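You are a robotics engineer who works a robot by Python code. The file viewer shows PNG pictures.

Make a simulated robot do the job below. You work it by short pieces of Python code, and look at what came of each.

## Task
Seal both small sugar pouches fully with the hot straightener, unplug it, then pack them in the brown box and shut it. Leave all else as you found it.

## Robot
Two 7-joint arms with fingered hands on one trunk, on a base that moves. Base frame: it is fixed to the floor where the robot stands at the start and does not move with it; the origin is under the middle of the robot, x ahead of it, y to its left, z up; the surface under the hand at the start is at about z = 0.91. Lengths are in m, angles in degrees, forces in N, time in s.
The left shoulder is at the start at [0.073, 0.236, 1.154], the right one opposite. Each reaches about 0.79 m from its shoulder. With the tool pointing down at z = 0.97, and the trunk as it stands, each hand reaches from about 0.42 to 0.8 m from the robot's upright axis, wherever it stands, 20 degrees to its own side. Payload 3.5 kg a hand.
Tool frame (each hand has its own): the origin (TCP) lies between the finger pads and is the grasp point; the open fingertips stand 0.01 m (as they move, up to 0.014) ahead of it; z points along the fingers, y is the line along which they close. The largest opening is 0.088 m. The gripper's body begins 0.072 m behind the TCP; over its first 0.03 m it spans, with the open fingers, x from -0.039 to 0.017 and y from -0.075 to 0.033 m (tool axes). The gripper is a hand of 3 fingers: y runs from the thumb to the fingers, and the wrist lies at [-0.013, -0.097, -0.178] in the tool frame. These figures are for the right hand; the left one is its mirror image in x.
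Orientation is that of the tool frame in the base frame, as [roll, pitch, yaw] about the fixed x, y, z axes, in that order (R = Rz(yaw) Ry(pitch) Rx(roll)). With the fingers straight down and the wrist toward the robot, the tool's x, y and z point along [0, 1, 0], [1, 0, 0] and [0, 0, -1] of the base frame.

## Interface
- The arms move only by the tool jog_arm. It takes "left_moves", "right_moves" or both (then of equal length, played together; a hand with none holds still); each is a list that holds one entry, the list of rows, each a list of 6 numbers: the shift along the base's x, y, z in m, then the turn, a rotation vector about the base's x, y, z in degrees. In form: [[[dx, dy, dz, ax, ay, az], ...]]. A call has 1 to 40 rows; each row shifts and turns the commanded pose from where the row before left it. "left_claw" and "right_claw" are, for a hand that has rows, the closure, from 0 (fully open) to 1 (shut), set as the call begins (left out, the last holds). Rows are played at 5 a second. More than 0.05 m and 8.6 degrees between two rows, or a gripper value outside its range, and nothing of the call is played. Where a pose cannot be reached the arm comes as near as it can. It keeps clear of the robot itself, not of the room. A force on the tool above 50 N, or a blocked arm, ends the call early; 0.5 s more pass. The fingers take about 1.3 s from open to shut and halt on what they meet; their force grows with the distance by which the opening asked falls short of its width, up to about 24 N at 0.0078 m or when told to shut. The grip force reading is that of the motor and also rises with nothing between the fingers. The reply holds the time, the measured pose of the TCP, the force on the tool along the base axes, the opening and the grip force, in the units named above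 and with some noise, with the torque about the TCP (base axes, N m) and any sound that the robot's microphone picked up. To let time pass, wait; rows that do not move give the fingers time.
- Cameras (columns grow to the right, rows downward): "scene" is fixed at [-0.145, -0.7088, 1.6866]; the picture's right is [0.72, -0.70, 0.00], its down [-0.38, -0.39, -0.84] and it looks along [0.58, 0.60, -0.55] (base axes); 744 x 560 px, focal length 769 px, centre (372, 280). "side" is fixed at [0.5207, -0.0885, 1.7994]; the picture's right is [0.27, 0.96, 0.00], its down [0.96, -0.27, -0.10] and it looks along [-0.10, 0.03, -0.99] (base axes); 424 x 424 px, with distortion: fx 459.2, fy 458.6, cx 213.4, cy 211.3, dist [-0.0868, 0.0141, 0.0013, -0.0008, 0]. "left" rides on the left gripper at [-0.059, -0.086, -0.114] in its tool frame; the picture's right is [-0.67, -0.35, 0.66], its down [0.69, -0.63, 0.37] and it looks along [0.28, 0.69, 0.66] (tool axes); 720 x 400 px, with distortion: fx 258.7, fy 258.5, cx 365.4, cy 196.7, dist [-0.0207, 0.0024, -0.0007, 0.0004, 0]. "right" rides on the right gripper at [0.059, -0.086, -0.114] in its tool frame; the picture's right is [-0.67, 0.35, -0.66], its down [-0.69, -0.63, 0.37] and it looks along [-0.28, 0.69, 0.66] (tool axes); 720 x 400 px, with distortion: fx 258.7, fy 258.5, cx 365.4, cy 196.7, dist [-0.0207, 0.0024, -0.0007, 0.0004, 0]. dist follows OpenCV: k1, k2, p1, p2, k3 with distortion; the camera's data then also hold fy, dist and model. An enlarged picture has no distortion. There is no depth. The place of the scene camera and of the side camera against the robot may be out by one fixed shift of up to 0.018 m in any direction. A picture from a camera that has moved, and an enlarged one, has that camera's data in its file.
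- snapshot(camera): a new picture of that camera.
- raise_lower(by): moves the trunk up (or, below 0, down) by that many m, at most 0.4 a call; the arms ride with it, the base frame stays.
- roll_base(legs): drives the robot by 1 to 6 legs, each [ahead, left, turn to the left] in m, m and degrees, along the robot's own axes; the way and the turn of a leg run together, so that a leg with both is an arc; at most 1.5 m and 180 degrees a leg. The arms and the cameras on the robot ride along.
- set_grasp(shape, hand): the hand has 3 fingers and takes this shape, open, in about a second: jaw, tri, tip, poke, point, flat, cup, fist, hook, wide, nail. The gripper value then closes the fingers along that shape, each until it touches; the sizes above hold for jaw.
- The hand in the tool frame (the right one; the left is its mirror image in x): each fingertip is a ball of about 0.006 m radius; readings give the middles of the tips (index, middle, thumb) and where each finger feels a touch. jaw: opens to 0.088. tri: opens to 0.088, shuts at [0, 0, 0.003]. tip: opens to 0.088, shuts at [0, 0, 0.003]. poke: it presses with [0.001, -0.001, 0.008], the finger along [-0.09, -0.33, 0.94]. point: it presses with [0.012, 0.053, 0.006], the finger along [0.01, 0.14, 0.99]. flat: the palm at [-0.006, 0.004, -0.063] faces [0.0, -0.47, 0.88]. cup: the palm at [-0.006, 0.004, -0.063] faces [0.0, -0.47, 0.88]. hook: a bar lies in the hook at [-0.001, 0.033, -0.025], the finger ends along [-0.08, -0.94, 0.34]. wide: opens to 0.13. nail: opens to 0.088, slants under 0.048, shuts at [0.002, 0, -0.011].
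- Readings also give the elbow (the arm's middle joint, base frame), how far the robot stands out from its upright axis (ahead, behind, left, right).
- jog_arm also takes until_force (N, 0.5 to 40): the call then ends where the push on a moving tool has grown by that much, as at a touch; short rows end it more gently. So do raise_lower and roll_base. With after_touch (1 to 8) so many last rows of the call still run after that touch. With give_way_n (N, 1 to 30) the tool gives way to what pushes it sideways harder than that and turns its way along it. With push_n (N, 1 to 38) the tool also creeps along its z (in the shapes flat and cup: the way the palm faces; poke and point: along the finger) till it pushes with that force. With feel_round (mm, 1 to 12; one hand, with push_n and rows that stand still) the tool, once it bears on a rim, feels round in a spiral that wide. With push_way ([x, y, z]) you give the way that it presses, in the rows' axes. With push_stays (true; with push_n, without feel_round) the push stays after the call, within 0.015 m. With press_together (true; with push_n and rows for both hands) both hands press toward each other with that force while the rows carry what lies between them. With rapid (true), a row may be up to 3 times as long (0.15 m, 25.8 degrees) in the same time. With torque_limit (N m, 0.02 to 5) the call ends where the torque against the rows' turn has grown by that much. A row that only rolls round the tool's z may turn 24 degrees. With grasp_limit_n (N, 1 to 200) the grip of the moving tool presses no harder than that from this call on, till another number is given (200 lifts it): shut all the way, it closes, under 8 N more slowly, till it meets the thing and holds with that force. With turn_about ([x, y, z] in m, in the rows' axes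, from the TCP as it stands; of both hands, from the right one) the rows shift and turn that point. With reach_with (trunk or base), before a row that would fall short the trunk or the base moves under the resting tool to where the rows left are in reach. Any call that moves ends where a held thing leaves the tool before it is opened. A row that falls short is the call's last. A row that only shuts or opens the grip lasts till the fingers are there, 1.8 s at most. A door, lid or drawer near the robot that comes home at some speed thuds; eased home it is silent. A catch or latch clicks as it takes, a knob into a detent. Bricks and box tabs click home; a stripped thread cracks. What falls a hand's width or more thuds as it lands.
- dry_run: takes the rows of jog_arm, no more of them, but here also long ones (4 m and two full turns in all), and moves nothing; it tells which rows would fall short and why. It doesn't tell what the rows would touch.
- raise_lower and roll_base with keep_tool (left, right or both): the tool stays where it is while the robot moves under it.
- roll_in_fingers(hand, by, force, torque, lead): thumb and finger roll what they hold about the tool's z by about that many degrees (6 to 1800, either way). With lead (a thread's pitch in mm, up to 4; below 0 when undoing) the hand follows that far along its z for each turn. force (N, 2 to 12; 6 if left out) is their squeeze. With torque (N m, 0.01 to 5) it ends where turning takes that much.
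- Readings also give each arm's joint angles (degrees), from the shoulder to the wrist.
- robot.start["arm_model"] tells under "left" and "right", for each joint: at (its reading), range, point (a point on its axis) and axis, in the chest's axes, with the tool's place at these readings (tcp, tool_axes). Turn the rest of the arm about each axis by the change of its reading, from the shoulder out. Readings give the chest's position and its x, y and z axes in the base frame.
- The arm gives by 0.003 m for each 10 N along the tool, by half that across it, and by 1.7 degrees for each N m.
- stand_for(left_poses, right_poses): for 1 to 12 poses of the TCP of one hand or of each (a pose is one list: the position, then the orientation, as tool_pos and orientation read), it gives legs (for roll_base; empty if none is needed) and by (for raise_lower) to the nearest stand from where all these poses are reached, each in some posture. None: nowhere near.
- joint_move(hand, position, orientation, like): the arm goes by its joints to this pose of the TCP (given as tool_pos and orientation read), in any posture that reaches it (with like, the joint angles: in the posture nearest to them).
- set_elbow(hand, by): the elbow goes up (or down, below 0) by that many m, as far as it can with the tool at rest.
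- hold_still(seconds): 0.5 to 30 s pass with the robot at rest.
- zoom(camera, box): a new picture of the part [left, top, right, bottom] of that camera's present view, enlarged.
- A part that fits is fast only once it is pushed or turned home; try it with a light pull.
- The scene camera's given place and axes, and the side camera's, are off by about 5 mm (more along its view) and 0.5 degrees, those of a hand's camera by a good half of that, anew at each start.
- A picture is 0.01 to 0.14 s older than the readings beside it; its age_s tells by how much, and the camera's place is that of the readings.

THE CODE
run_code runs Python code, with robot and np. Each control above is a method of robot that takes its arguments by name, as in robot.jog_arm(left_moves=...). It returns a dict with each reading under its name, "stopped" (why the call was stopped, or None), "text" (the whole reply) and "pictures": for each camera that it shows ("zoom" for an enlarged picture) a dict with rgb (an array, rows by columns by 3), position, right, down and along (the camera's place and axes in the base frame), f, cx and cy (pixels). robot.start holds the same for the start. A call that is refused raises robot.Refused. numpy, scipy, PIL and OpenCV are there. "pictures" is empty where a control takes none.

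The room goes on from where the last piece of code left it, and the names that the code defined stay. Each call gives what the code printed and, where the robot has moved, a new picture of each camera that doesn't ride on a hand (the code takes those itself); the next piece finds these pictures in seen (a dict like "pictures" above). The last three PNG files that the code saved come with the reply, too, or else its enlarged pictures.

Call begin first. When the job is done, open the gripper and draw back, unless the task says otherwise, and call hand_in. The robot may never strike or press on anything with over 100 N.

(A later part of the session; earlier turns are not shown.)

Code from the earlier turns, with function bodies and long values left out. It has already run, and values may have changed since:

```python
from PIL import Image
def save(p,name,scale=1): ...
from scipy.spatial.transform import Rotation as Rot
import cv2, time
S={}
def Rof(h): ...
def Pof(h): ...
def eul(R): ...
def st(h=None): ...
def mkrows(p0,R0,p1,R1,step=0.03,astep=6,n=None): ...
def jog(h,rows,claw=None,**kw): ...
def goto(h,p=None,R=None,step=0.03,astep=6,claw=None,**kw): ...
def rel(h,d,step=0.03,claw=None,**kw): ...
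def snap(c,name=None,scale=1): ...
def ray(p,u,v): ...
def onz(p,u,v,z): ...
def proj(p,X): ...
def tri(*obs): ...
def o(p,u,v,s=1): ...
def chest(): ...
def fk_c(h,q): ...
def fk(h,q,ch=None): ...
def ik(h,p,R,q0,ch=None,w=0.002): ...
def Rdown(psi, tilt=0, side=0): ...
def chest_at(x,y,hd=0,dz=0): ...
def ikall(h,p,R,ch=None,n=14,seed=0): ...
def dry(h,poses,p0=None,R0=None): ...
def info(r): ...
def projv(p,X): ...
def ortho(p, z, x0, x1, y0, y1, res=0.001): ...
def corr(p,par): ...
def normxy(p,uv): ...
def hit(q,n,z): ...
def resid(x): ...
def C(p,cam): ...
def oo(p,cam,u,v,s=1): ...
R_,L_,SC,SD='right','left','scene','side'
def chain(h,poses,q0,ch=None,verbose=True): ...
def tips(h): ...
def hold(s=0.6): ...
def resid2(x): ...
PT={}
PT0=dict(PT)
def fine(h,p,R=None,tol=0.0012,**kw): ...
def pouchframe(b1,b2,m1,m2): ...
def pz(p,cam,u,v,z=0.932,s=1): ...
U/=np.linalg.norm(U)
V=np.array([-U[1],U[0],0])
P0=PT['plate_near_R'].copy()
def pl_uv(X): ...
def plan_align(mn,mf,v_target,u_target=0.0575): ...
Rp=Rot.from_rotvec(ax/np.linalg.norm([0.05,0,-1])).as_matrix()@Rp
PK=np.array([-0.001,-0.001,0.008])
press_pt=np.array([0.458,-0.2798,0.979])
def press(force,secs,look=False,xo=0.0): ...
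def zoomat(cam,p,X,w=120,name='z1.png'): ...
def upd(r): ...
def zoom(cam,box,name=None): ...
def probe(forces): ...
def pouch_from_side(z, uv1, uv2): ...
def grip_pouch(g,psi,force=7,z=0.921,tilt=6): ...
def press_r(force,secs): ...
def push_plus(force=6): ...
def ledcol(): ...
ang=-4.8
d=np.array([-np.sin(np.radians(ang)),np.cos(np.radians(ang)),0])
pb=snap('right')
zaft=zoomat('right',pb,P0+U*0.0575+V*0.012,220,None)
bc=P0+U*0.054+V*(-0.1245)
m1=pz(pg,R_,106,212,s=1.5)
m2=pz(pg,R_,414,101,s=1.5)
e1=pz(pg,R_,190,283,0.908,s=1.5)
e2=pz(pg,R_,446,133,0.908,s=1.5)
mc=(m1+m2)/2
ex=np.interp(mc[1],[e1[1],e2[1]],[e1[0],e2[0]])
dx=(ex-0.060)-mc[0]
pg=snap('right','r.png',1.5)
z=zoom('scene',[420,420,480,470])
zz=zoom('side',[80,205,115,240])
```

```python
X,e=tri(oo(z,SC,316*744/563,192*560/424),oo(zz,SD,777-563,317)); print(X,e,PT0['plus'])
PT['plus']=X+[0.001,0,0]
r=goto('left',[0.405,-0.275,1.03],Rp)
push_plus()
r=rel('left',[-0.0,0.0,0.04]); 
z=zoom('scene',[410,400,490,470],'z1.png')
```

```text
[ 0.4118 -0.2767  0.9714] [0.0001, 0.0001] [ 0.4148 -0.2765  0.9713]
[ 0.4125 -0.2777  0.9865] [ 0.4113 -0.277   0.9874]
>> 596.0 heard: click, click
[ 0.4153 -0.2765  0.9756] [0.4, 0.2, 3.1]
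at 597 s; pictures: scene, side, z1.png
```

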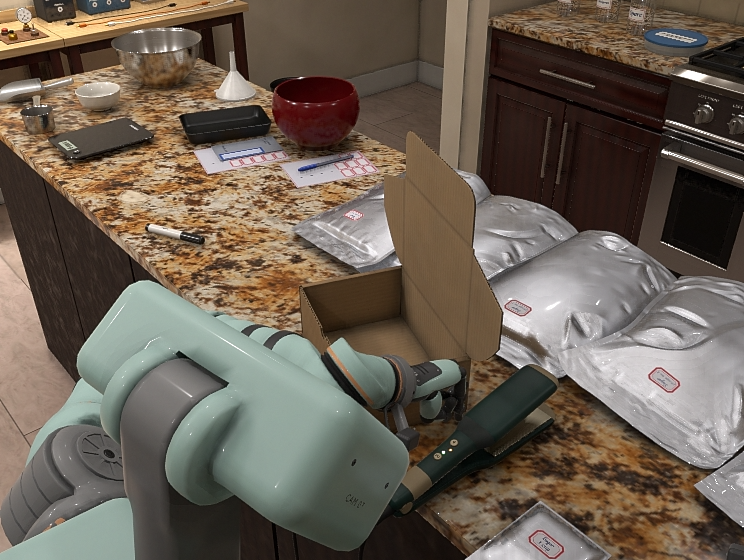

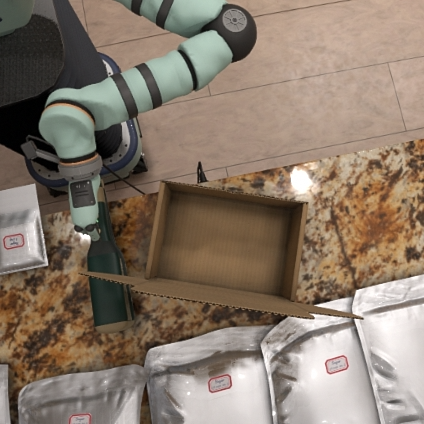

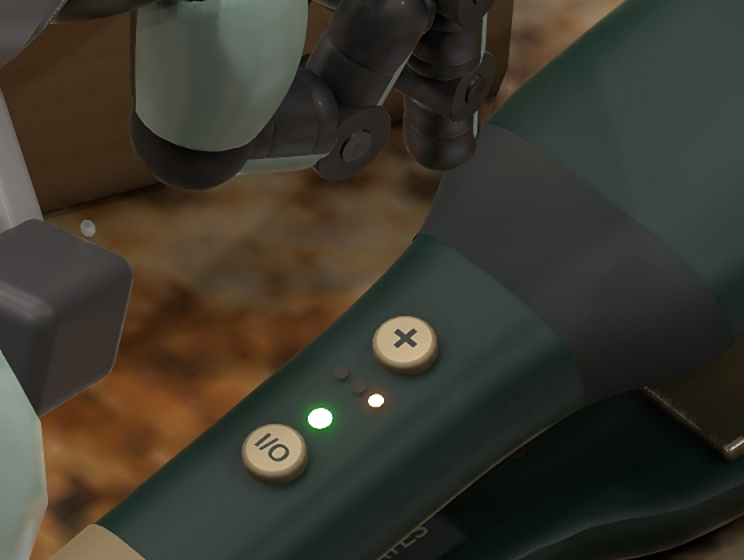

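```python
push_plus()
r=rel('left',[-0.0,0.0,0.05]); 
r=goto('left',[0.38,-0.16,1.13],Rdown(-4,5))
z=zoom('scene',[410,400,490,470],'z1.png')
st()
```

```text
[ 0.4114 -0.2777  0.9877] [ 0.4113 -0.277   0.9874]
>> 603.9 heard: click
[ 0.4052 -0.2763  0.995 ] [-0.4, 0.0, -0.3]
left pos [0.3795, -0.1601, 1.1291] ori [174.8, 0.1, 86.3] F [0.6, 0.5, 0.5] T [0.0, -0.02, 0.01] gap 0.0001 gf 0.1 j [73.2, 88.8, -34.8, 124.5, 107.8, -96.1, 82.1] elb [0.1019, 0.0762, 1.2108]
right pos [0.421, -0.6388, 1.0791] ori [174.1, 0.0, 120.2] F [-0.3, 0.1, 0.0] T [-0.01, 0.01, 0.01] gap 0.1299 gf 0.0 j [77.8, 82.6, -50.9, 116.7, 102.9, -70.1, 47.3] elb [0.1376, -0.9243, 1.1982]
t 606.2 stopped None
at 606 s; pictures: scene, side, z1.png
```

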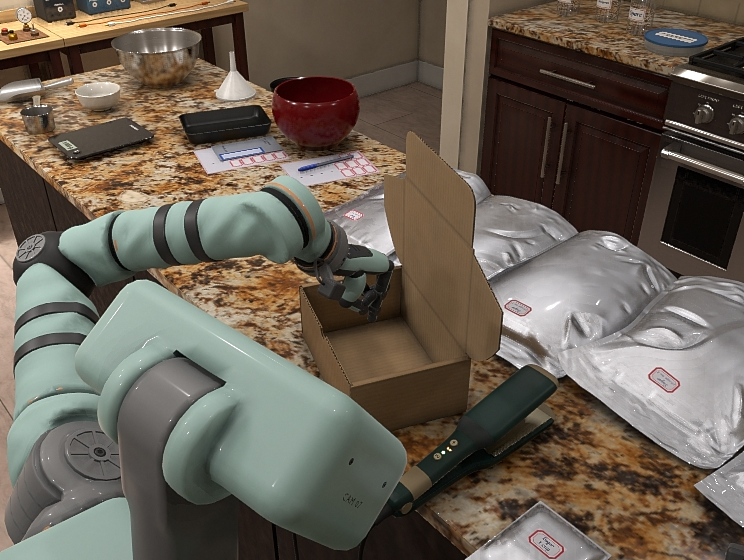

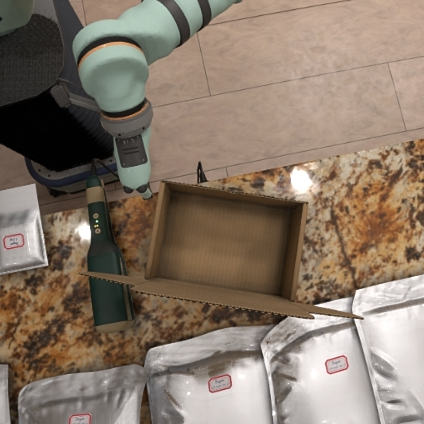

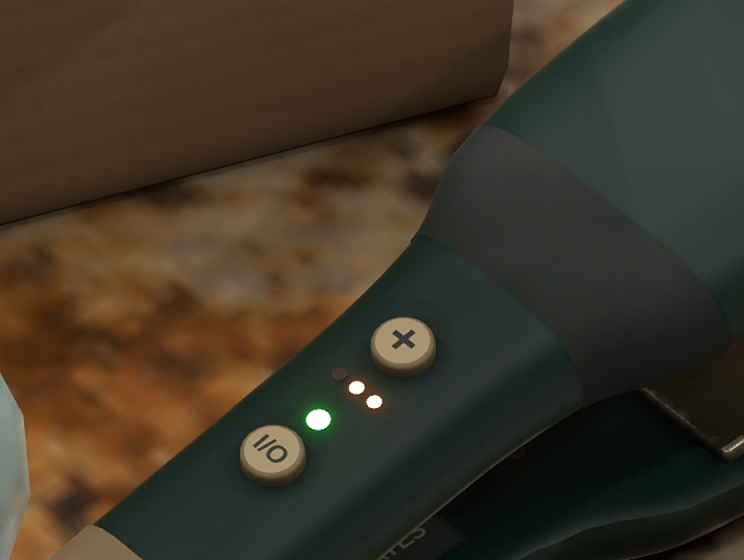

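```python
r=upd(robot.set_grasp(shape='jaw',hand='left')); r=upd(robot.set_grasp(shape='jaw',hand='right'))
r=upd(robot.roll_base(legs=[[-0.20,0,0],[0,0.20,0]])); st(); print(S['robot x, y, heading'],S['stands out'])
r=goto('left',[0.22,0.04,0.98],Rdown(-20,0)); st('left')
pl=snap('left','l.png',1.5); pA=zoomat('left',pl,PT['plug'],150,'z1.png')
pS=zoom('scene',[285,420,365,480],'z2.png')
pD=zoom('side',[175,150,225,200])
```

```text
left pos [0.18, 0.0393, 1.1299] ori [174.8, 0.1, 86.4] F [-0.1, 0.2, 0.0] T [0.01, -0.02, 0.0] gap 0.0876 gf 0.1 j [73.3, 88.8, -34.8, 124.5, 107.7, -96.2, 82.1] elb [-0.1005, 0.2759, 1.2097]
right pos [0.2205, -0.4394, 1.079] ori [174.1, 0.0, 120.2] F [0.5, 0.4, -0.2] T [0.03, 0.03, -0.04] gap 0.0822 gf 0.2 j [77.8, 82.7, -50.9, 116.8, 102.9, -70.2, 47.4] elb [-0.0661, -0.7194, 1.2008]
t 611.5 stopped None
[-0.2919, -0.2279, 0.3] [0.573, 0.265, 0.573, 0.557]
left pos [0.2193, 0.039, 0.9783] ori [180.0, -0.2, 69.8] F [0.2, 0.3, -0.5] T [0.01, 0.01, -0.02] gap 0.0876 gf 0.1 j [53.3, 77.9, -37.4, 115.5, 91.0, -75.4, 51.8] elb [-0.0848, 0.2723, 1.1249]
t 613.5 stopped None
at 614 s; pictures: scene, side, l.png, z1.png, z2.png
```

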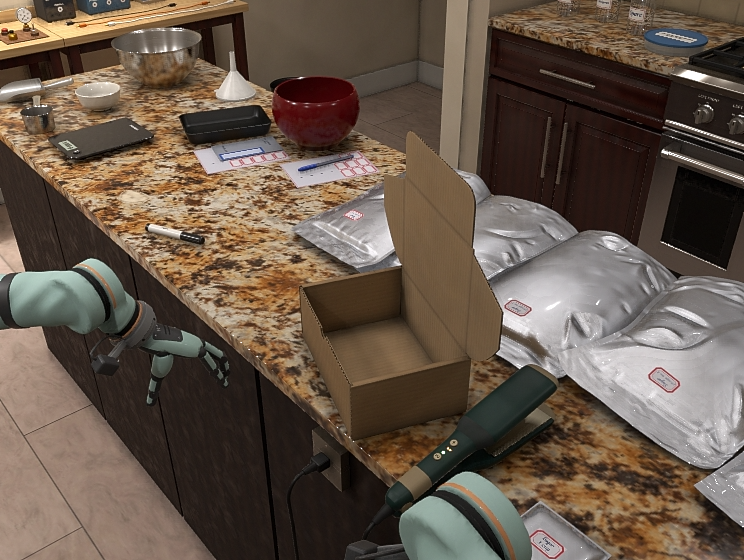

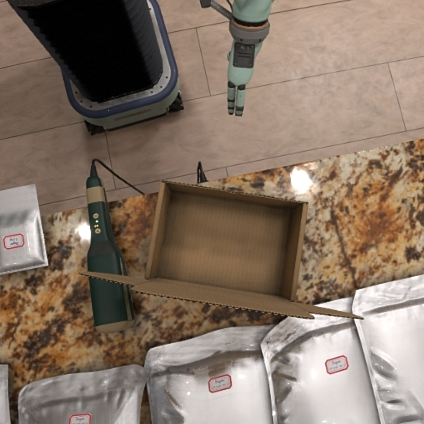

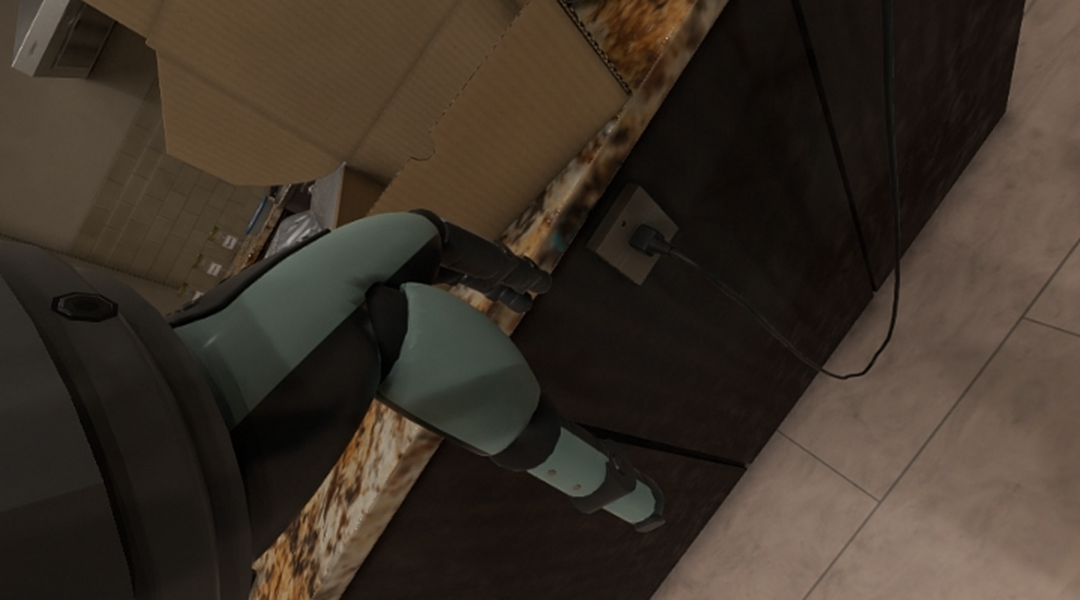

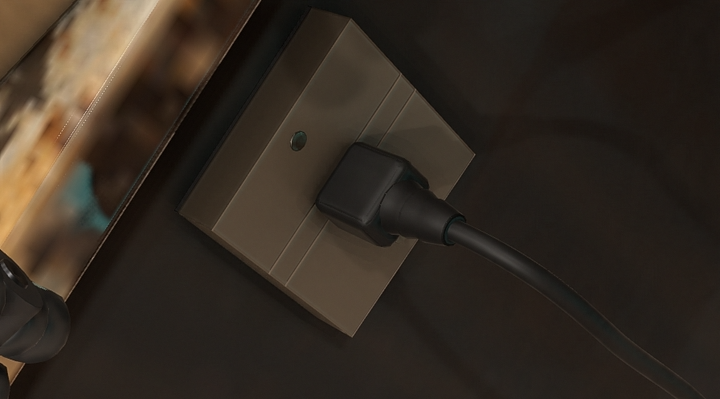

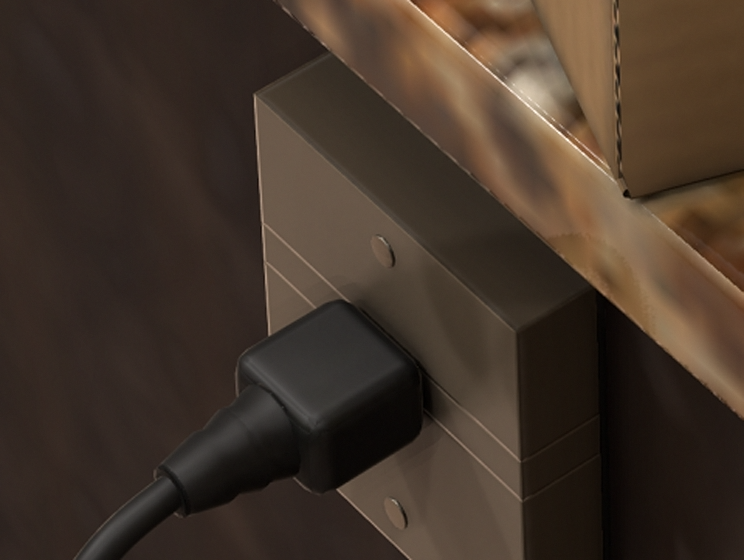

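```python
Q={}
for k,(a,b) in dict(TL=((255,95),(212,232)),TR=((517,329),(350,19)),screw=((383,251),(298,141)),relief=((172,491),(453,229)),fTL=((338,298),(317,203)),fTR=((420,368),(357,143)),bTL=((240,358),(362,228)),bTR=((312,425),(405,162))).items():
    Q[k],e=tri(oo(pS,SC,*a),oo(pA,L_,*b)); print(k,Q[k],e)
t=Q['TL']-Q['TR']; t[2]=0; t/=np.linalg.norm(t); Nin=np.array([t[1],-t[0],0]); print(t,Nin,np.degrees(np.arctan2(Nin[1],Nin[0])))
for k in Q: print(k,round((Q[k]-Q['screw'])@Nin,4),round((Q[k]-Q['screw'])@t,4),round(Q[k][2],4))
```

```text
TL [ 0.3758 -0.0309  0.8466] [0.0003, 0.0003]
TR [ 0.371  -0.1006  0.8475] [0.0002, 0.0002]
screw [ 0.3728 -0.066   0.8385] [0.0004, 0.0004]
relief [ 0.3291 -0.0631  0.8137] [0.0006, 0.0006]
fTL [ 0.3711 -0.0555  0.8207] [0.0, 0.0]
fTR [ 0.3705 -0.0764  0.8202] [0.0003, 0.0003]
bTL [ 0.352  -0.0533  0.8197] [0.0004, 0.0004]
bTR [ 0.3492 -0.0744  0.8219] [0.0001, 0.0001]
[0.0685 0.9976 0.    ] [ 0.9976 -0.0685  0.    ] -3.930263643520085
TL 0.0006 0.0352 0.8466
TR 0.0006 -0.0347 0.8475
screw 0.0 0.0 0.8385
relief -0.0437 -0.0001 0.8137
fTL -0.0024 0.0103 0.8207
fTR -0.0016 -0.0105 0.8202
bTL -0.0216 0.0112 0.8197
bTR -0.0229 -0.0101 0.8219
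at 614 s; pictures: none, as the robot has not moved
```

```python
Rplug=Rot.from_rotvec(-t*40,degrees=True).as_matrix()@Rdown(-93.9); print(Rplug)
gp=Q['screw']-0.018*Nin; gp[2]=0.8145
pre=gp-Rplug[:,2]*0.06
dry('left',[([0.24,-0.02,0.93],Rplug),(pre,Rplug),(gp,Rplug),(gp-Nin*0.07,Rplug),([0.27,0.05,0.97],Rplug),([0.30,0.19,0.97],Rplug)])
```

```text
[[ 0.7643 -0.0681  0.6413]
 [-0.052  -0.9977 -0.0441]
 [ 0.6428  0.0003 -0.766 ]]
14 every row is in reach
left fingertips at the last pose, as now bent (base frame): [[0.294, 0.142, 0.967], [0.305, 0.14, 0.976], [0.304, 0.24, 0.971]]
at 614 s; pictures: scene, side
```

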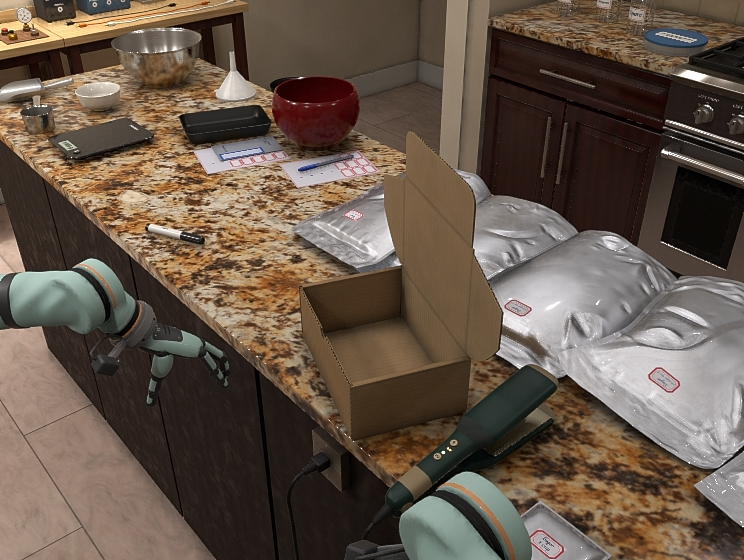

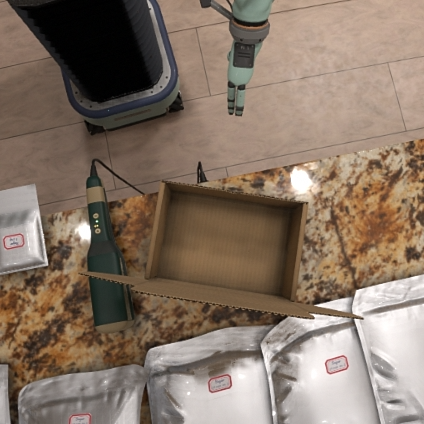

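```python
r=goto('left',[0.24,-0.02,0.94],Rplug,claw=0.4); st('left')
r=fine('left',pre,Rplug,step=0.02); 
r=fine('left',gp-Rplug[:,2]*0.025,Rplug,step=0.01); st('left'); print(tips('left'))
pl=snap('left','l.png',1.5)
pS=zoom('scene',[250,380,390,485],'z2.png')
```

```text
left pos [0.2386, -0.0193, 0.9426] ori [-179.8, -39.8, -3.9] F [0.5, -0.5, 0.3] T [-0.02, 0.01, 0.0] gap 0.0542 gf 0.1 j [42.7, 68.3, -32.6, 111.8, 99.8, -52.9, -52.9] elb [-0.0844, 0.2617, 1.064]
t 616.7 stopped None
left pos [0.3388, -0.064, 0.8339] ori [180.0, -40.0, -3.9] F [0.6, 0.6, -0.3] T [0.01, 0.01, 0.02] gap 0.0542 gf 0.1 j [49.7, 43.5, -39.5, 78.0, 96.8, -50.1, -74.4] elb [-0.0207, 0.1689, 0.9954]
t 623.6 stopped None
[[ 0.3353 -0.0961  0.8271]
 [ 0.3451 -0.097   0.8377]
 [ 0.3431 -0.031   0.831 ]]
at 624 s; pictures: scene, side, l.png, z2.png
```

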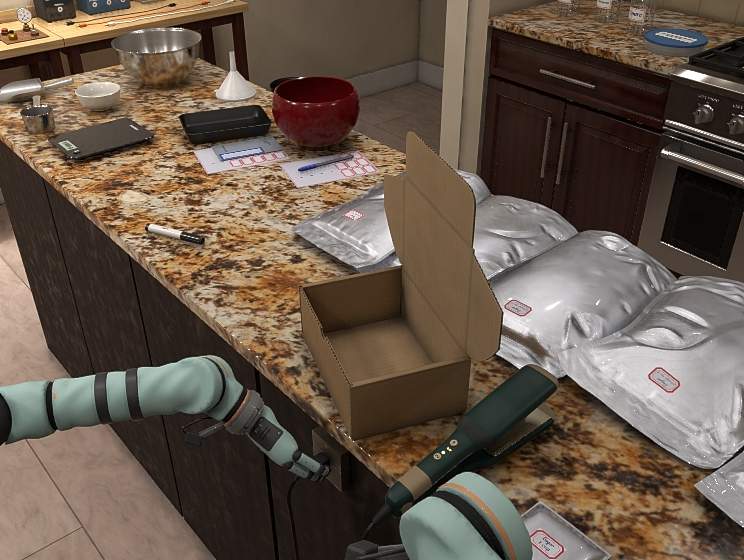

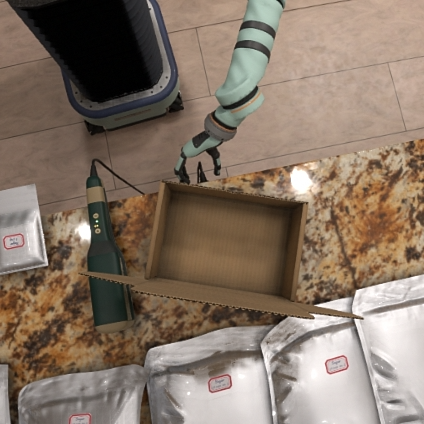

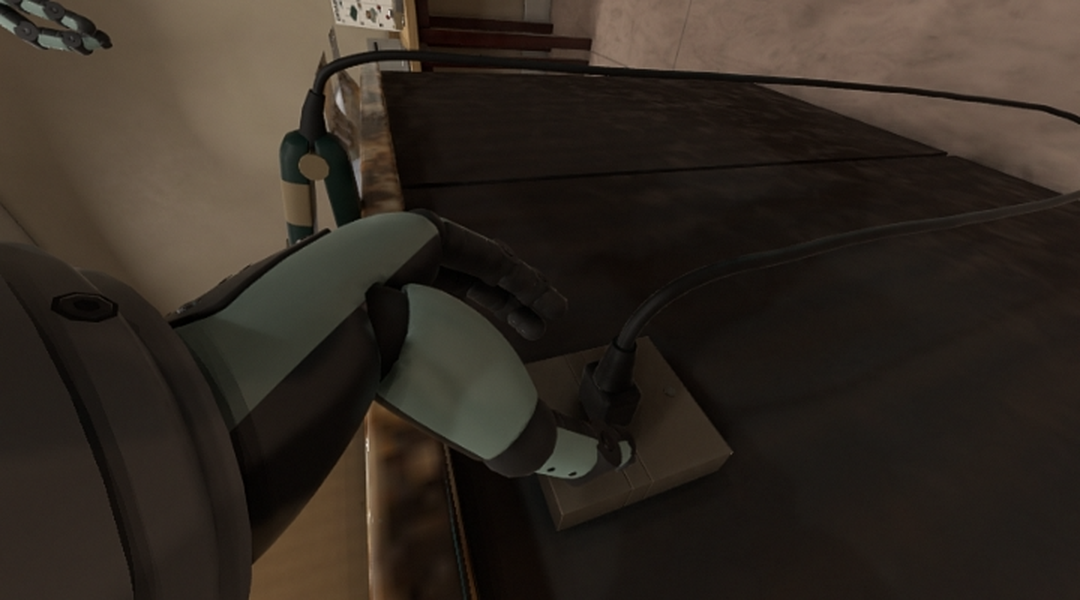

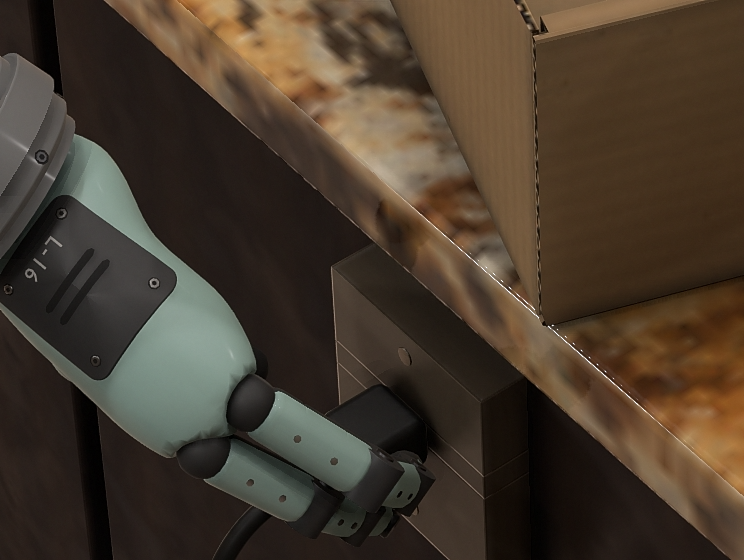

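```python
r=goto('left',gp,Rplug,step=0.004,until_force=4); st('left')
r=jog('left',[[0]*6]*8,claw=1.0,grasp_limit_n=200); st('left'); print(S.get('left_touch'),tips('left'))
for i in range(5):
    r=jog('left',[list(-Nin*0.0025)+[0,0,0]]*2+[[0]*6]*2); print(Pof('left'),S['left_wrist_force'],S['left_finger_gap'],S['left_grip_force'])
    if r['stopped']: break
pl=snap('left','l.png',1.5)
pS=zoom('scene',[250,380,490,560],'z2.png')
```

```text
left pos [0.3546, -0.0648, 0.8132] ori [180.0, -40.0, -3.9] F [0.2, 0.8, -0.8] T [-0.01, -0.02, -0.03] gap 0.0542 gf 0.1 j [50.7, 39.4, -38.8, 70.0, 99.0, -50.0, -81.3] elb [-0.0119, 0.147, 0.9853]
t 625.5 stopped None
left pos [0.3547, -0.0647, 0.813] ori [-179.9, -39.8, -4.1] F [-3.1, -0.8, -0.3] T [0.03, 0.0, -0.08] gap 0.0155 gf 24.5 j [50.8, 39.3, -38.8, 69.9, 99.2, -50.1, -81.5] elb [-0.0109, 0.151, 0.9872]
t 628.7 stopped None
[[-0.0016, 0.011, 0.0033], [0.008, 0.0112, 0.0033], [0.0011, -0.0131, 0.0017]] [[ 0.3555 -0.0785  0.8095]
 [ 0.3626 -0.0793  0.8161]
 [ 0.3583 -0.0481  0.8122]]
[ 0.3526 -0.0648  0.8124] [7.5, -2.6, -0.5] 0.0148 23.5
[ 0.3498 -0.063   0.8121] [13.8, -1.3, -1.0] 0.0128 24.2
[ 0.3425 -0.0627  0.8133] [6.4, -1.2, 0.2] 0.0101 24.1
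[ 0.3352 -0.0638  0.8125] [-0.4, -3.6, -0.8] 0.0039 24.2
[ 0.3318 -0.0632  0.8116] [5.9, -3.7, -0.2] 0.0028 24.6
at 636 s; pictures: scene, side, l.png, z2.png
```

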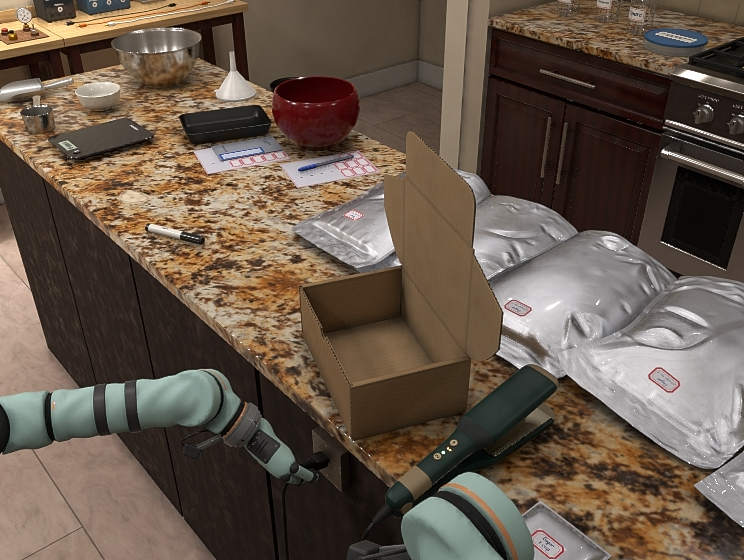

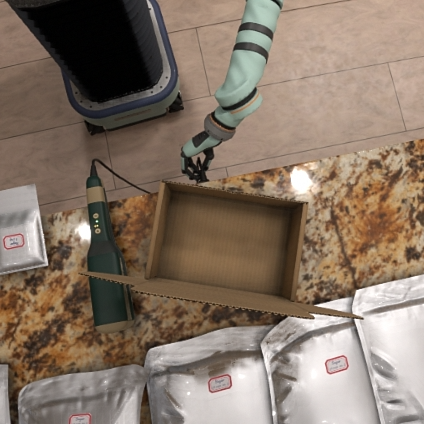

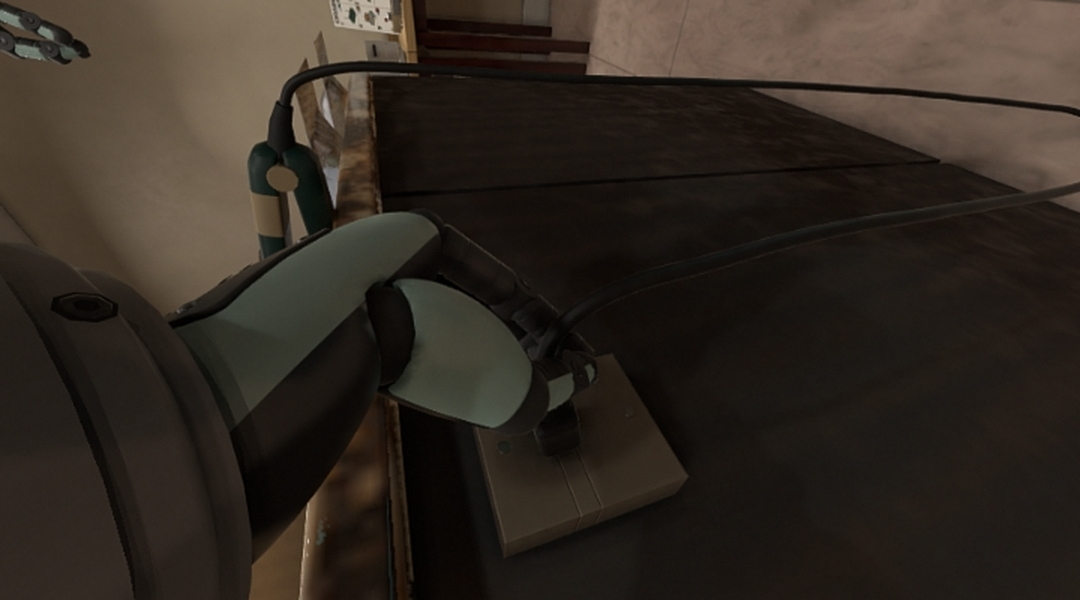

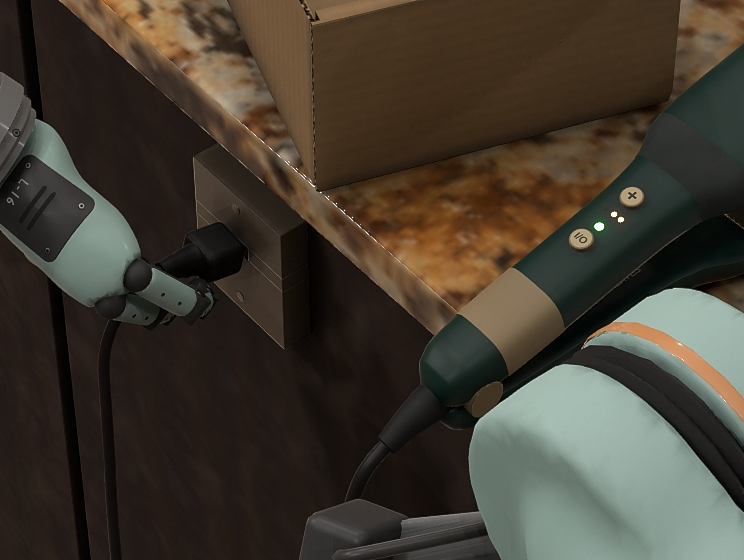

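```python
r=jog('left',[[0]*6]*4,claw=0.45)
r=rel('left',-Rplug[:,2]*0.035,step=0.01)
pS=zoom('scene',[285,420,365,480],'z2.png')
pl=snap('left'); pA=zoomat('left',pl,gp,150,'z1.png')
```

```text
at 639 s; pictures: scene, side, z2.png, z1.png
```

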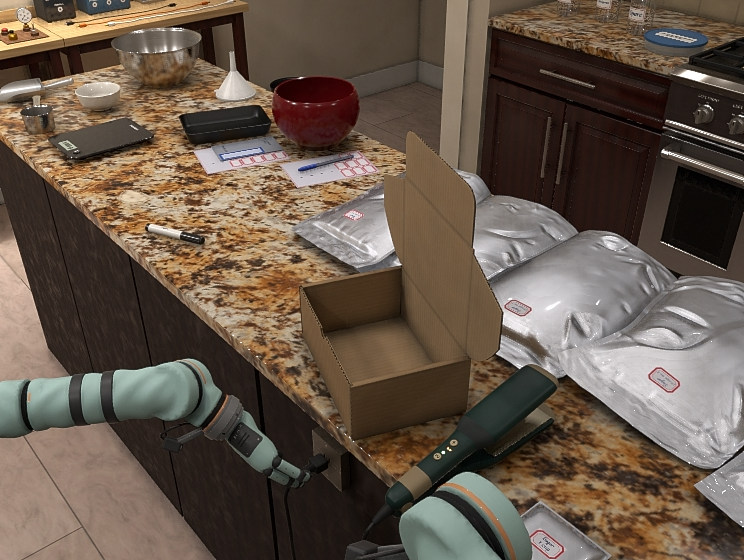

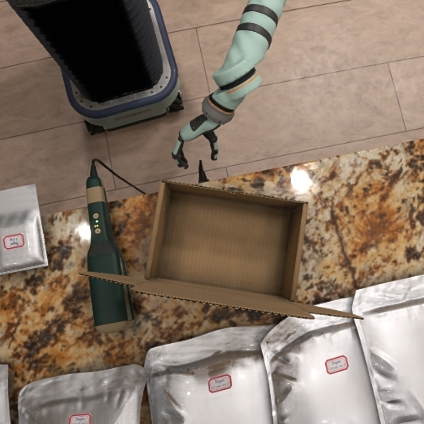

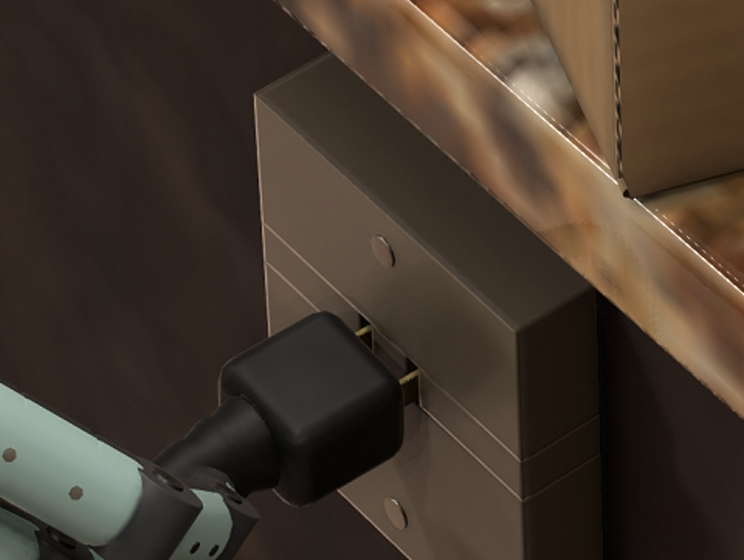

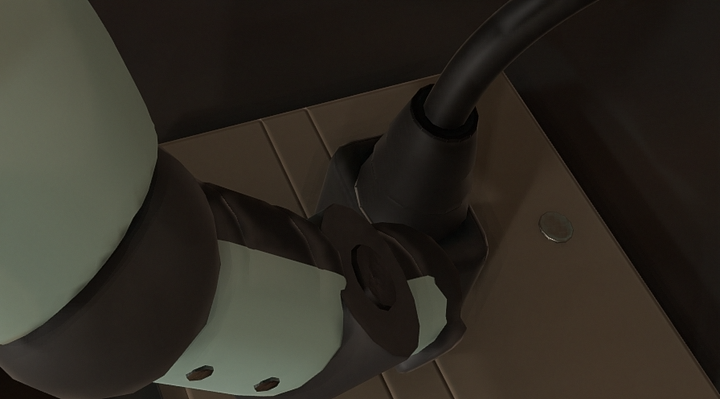

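```python
Rplug=Rot.from_rotvec(-t*35,degrees=True).as_matrix()@Rdown(-93.9)
gp=Q['screw']-0.0178*Nin; gp[2]=0.8135
r=fine('left',gp-Rplug[:,2]*0.025,Rplug,step=0.01)
r=goto('left',gp,Rplug,step=0.004,until_force=4); st('left')
r=jog('left',[[0]*6]*8,claw=1.0); st('left'); print(S.get('left_touch'),tips('left'))
for i in range(4):
    r=jog('left',[list(-Nin*0.003)+[0,0,0]]*2+[[0]*6]*2); print(Pof('left'),S['left_wrist_force'],S['left_finger_gap'],S['left_grip_force'])
    if r['stopped'] or S['left_finger_gap']<0.013: break
pl=snap('left','l.png',1.5)
pS=zoom('scene',[250,380,490,560],'z2.png')
```

```text
left pos [0.3537, -0.0644, 0.8153] ori [-179.7, -35.0, -3.9] F [-0.4, -0.7, -0.3] T [-0.02, -0.02, 0.01] gap 0.0494 gf 0.0 j [53.7, 38.9, -39.9, 66.9, 102.0, -55.2, -77.4] elb [-0.0005, 0.1429, 0.9915]
t 644.1 stopped None
left pos [0.3539, -0.0648, 0.8144] ori [-179.6, -35.0, -4.0] F [-2.3, 0.5, -0.2] T [0.03, -0.01, -0.01] gap 0.0151 gf 24.2 j [53.7, 38.9, -39.9, 66.8, 102.1, -55.3, -77.5] elb [-0.0005, 0.1429, 0.9915]
t 647.4 stopped None
[[-0.0018, 0.0107, 0.0031], [0.0092, 0.0113, 0.0026], [0.0011, -0.0129, 0.0018]] [[ 0.3546 -0.0777  0.8103]
 [ 0.3617 -0.0804  0.8172]
 [ 0.3572 -0.0474  0.813 ]]
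[ 0.3536 -0.0637  0.8145] [9.8, -1.8, 0.6] 0.0136 23.9
[ 0.3452 -0.0644  0.8125] [10.4, -2.3, -1.0] 0.0112 24.0
at 650 s; pictures: scene, side, l.png, z2.png
```

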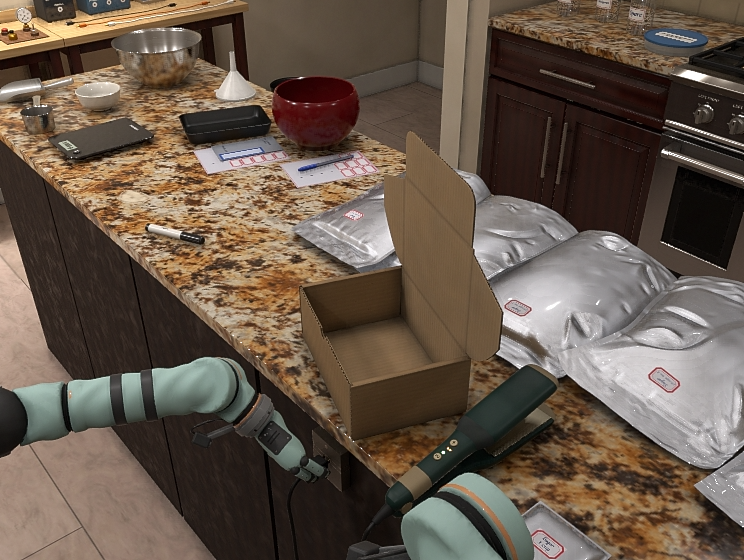

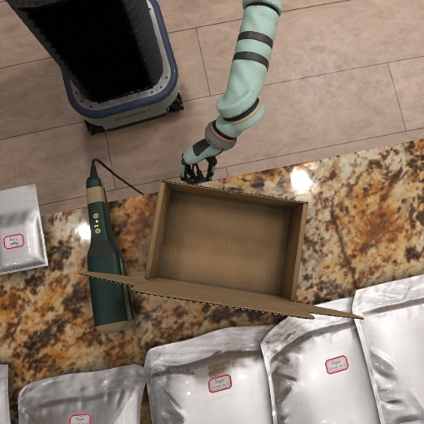

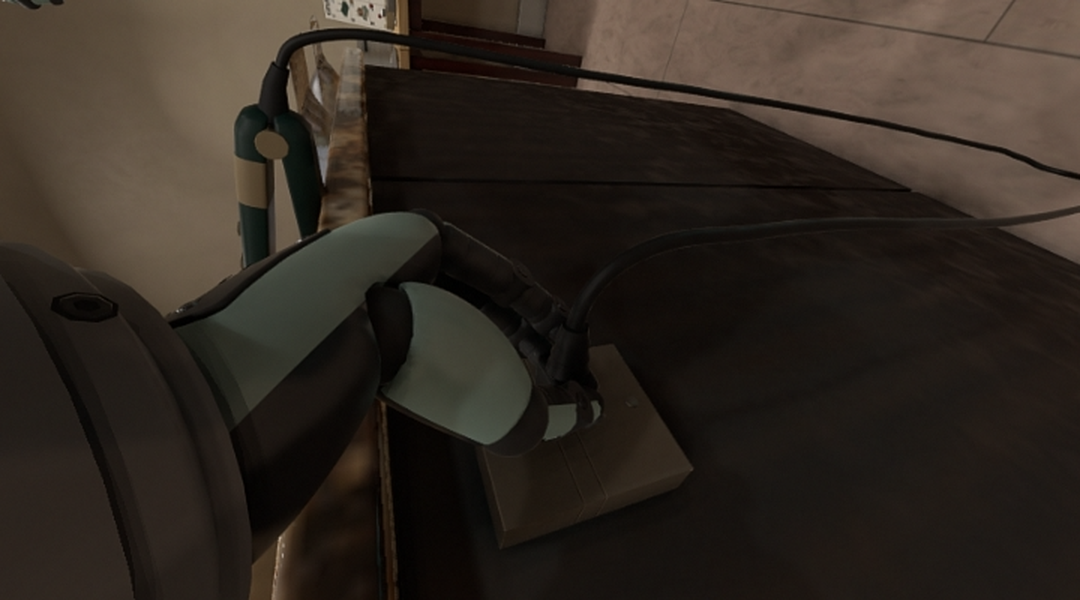

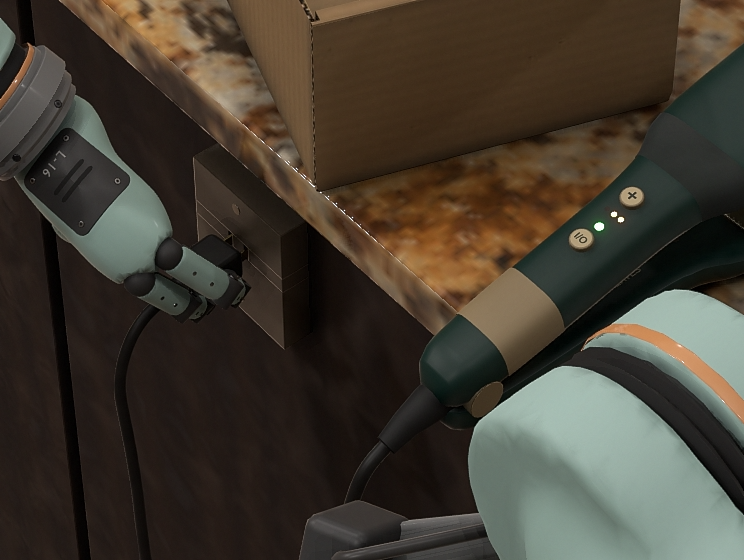

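```python
hold(0.6); st('left'); print(S.get('left_touch'),tips('left'),S['left_fingertips'],S['left_mean force'])
pS=zoom('scene',[285,430,365,490],'z2.png')
pD=zoom('side',[175,150,225,200]); save(pD,'z3.png',1.5)
pl=snap('left'); pA=zoomat('left',pl,Pof('left'),150,None); a=np.asarray(pA['rgb']).astype('float32'); Image.fromarray(np.clip((a/255)**0.6*330,0,255).astype('uint8')).save('z1.png')
```

```text
left pos [0.3434, -0.0658, 0.8135] ori [-179.8, -35.1, -4.2] F [7.0, -3.2, -0.3] T [0.0, 0.02, -0.16] gap 0.0111 gf 23.8 j [52.0, 40.6, -40.2, 71.2, 100.7, -54.6, -75.3] elb [-0.0064, 0.1526, 0.9925]
t 651.1 stopped None
[[-0.0034, 0.0111, 0.0069], [0.0095, 0.0112, 0.0042], [0.0, -0.0121, 0.0018]] [[ 0.3406 -0.0769  0.8069]
 [ 0.3516 -0.0809  0.8154]
 [ 0.3461 -0.051   0.8131]] [[-0.0054, 0.0113, 0.0042], [0.0087, 0.0145, 0.0037], [0.0011, -0.015, 0.0013]] [6.34, -3.56, 0.12]
at 651 s; pictures: scene, side, z2.png, z3.png, z1.png
```

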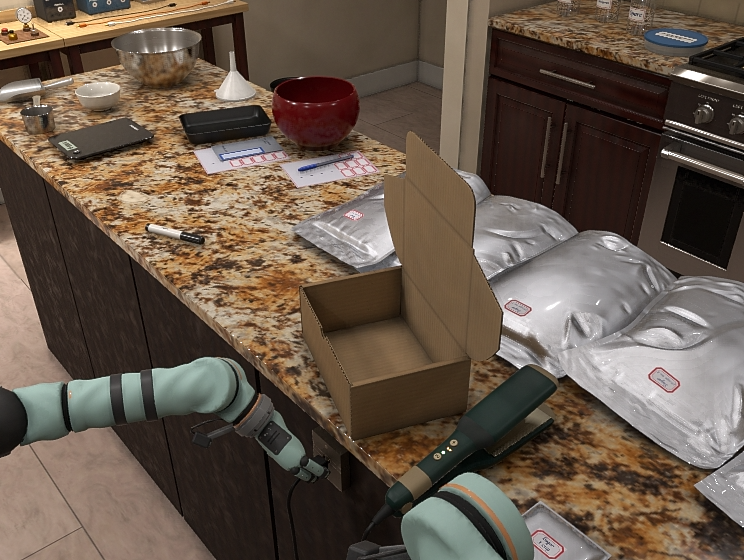

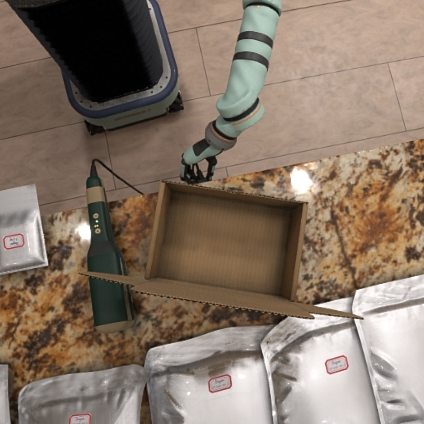

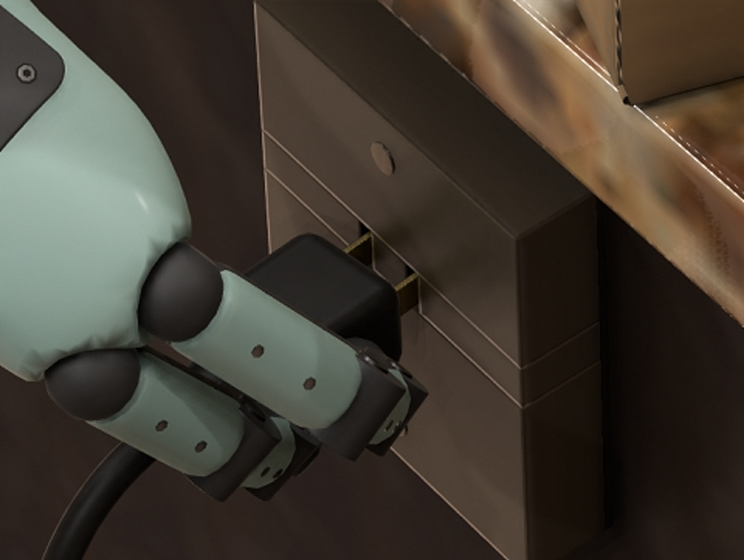

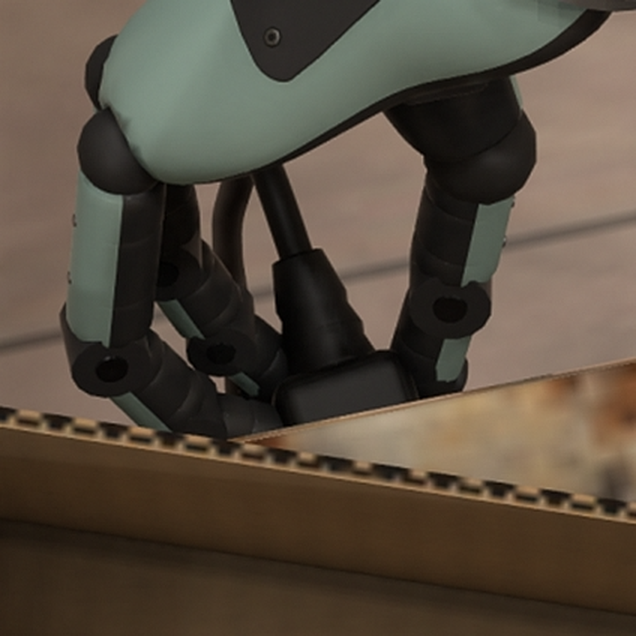

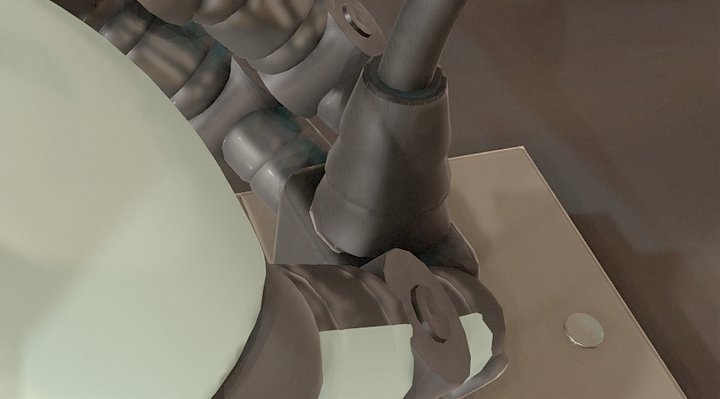

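```python
r=jog('left',[[0]*6]*4,claw=0.5)
gp=Q['screw']-0.0195*Nin; gp[2]=0.8135
r=fine('left',gp,Rplug,step=0.004); 
r=jog('left',[[0]*6]*8,claw=1.0); st('left'); print(S.get('left_touch'),tips('left'))
for i in range(5):
    r=jog('left',[list(-Nin*0.003)+[0,0,0]]*2+[[0]*6]*2); print(Pof('left'),S['left_wrist_force'],S['left_finger_gap'],S['left_grip_force'])
    if r['stopped'] or S['left_finger_gap']<0.0115: break
pS=zoom('scene',[250,380,490,560],'z2.png')
pD=zoom('side',[175,140,225,190]); save(pD,'z3.png',1.5)
```

```text
left pos [0.3535, -0.0642, 0.8131] ori [-179.8, -34.9, -4.0] F [-0.6, -0.2, 0.0] T [0.0, 0.04, 0.01] gap 0.0178 gf 23.8 j [53.5, 38.8, -39.7, 66.9, 102.1, -55.4, -77.6] elb [-0.0004, 0.1445, 0.9943]
t 660.8 stopped None
[[-0.0045, 0.0132, 0.0025], [0.0102, 0.0118, 0.0031], [0.0002, -0.0109, 0.0017]] [[ 0.3491 -0.0795  0.8079]
 [ 0.3628 -0.0798  0.8166]
 [ 0.3549 -0.0497  0.8108]]
>> 661.9 heard: pop
[ 0.3476 -0.0645  0.8133] [-0.8, 0.1, 0.7] 0.0171 23.9
[ 0.3408 -0.0646  0.8136] [-0.6, 0.1, -0.1] 0.0173 24.0
[ 0.3339 -0.0631  0.813 ] [-0.4, -0.1, -0.4] 0.0172 24.0
[ 0.3301 -0.0624  0.8132] [-0.4, -0.9, 0.1] 0.0173 24.5
[ 0.322  -0.0619  0.8129] [0.5, -1.3, 0.3] 0.0173 24.5
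at 667 s; pictures: scene, side, z2.png, z3.png
```

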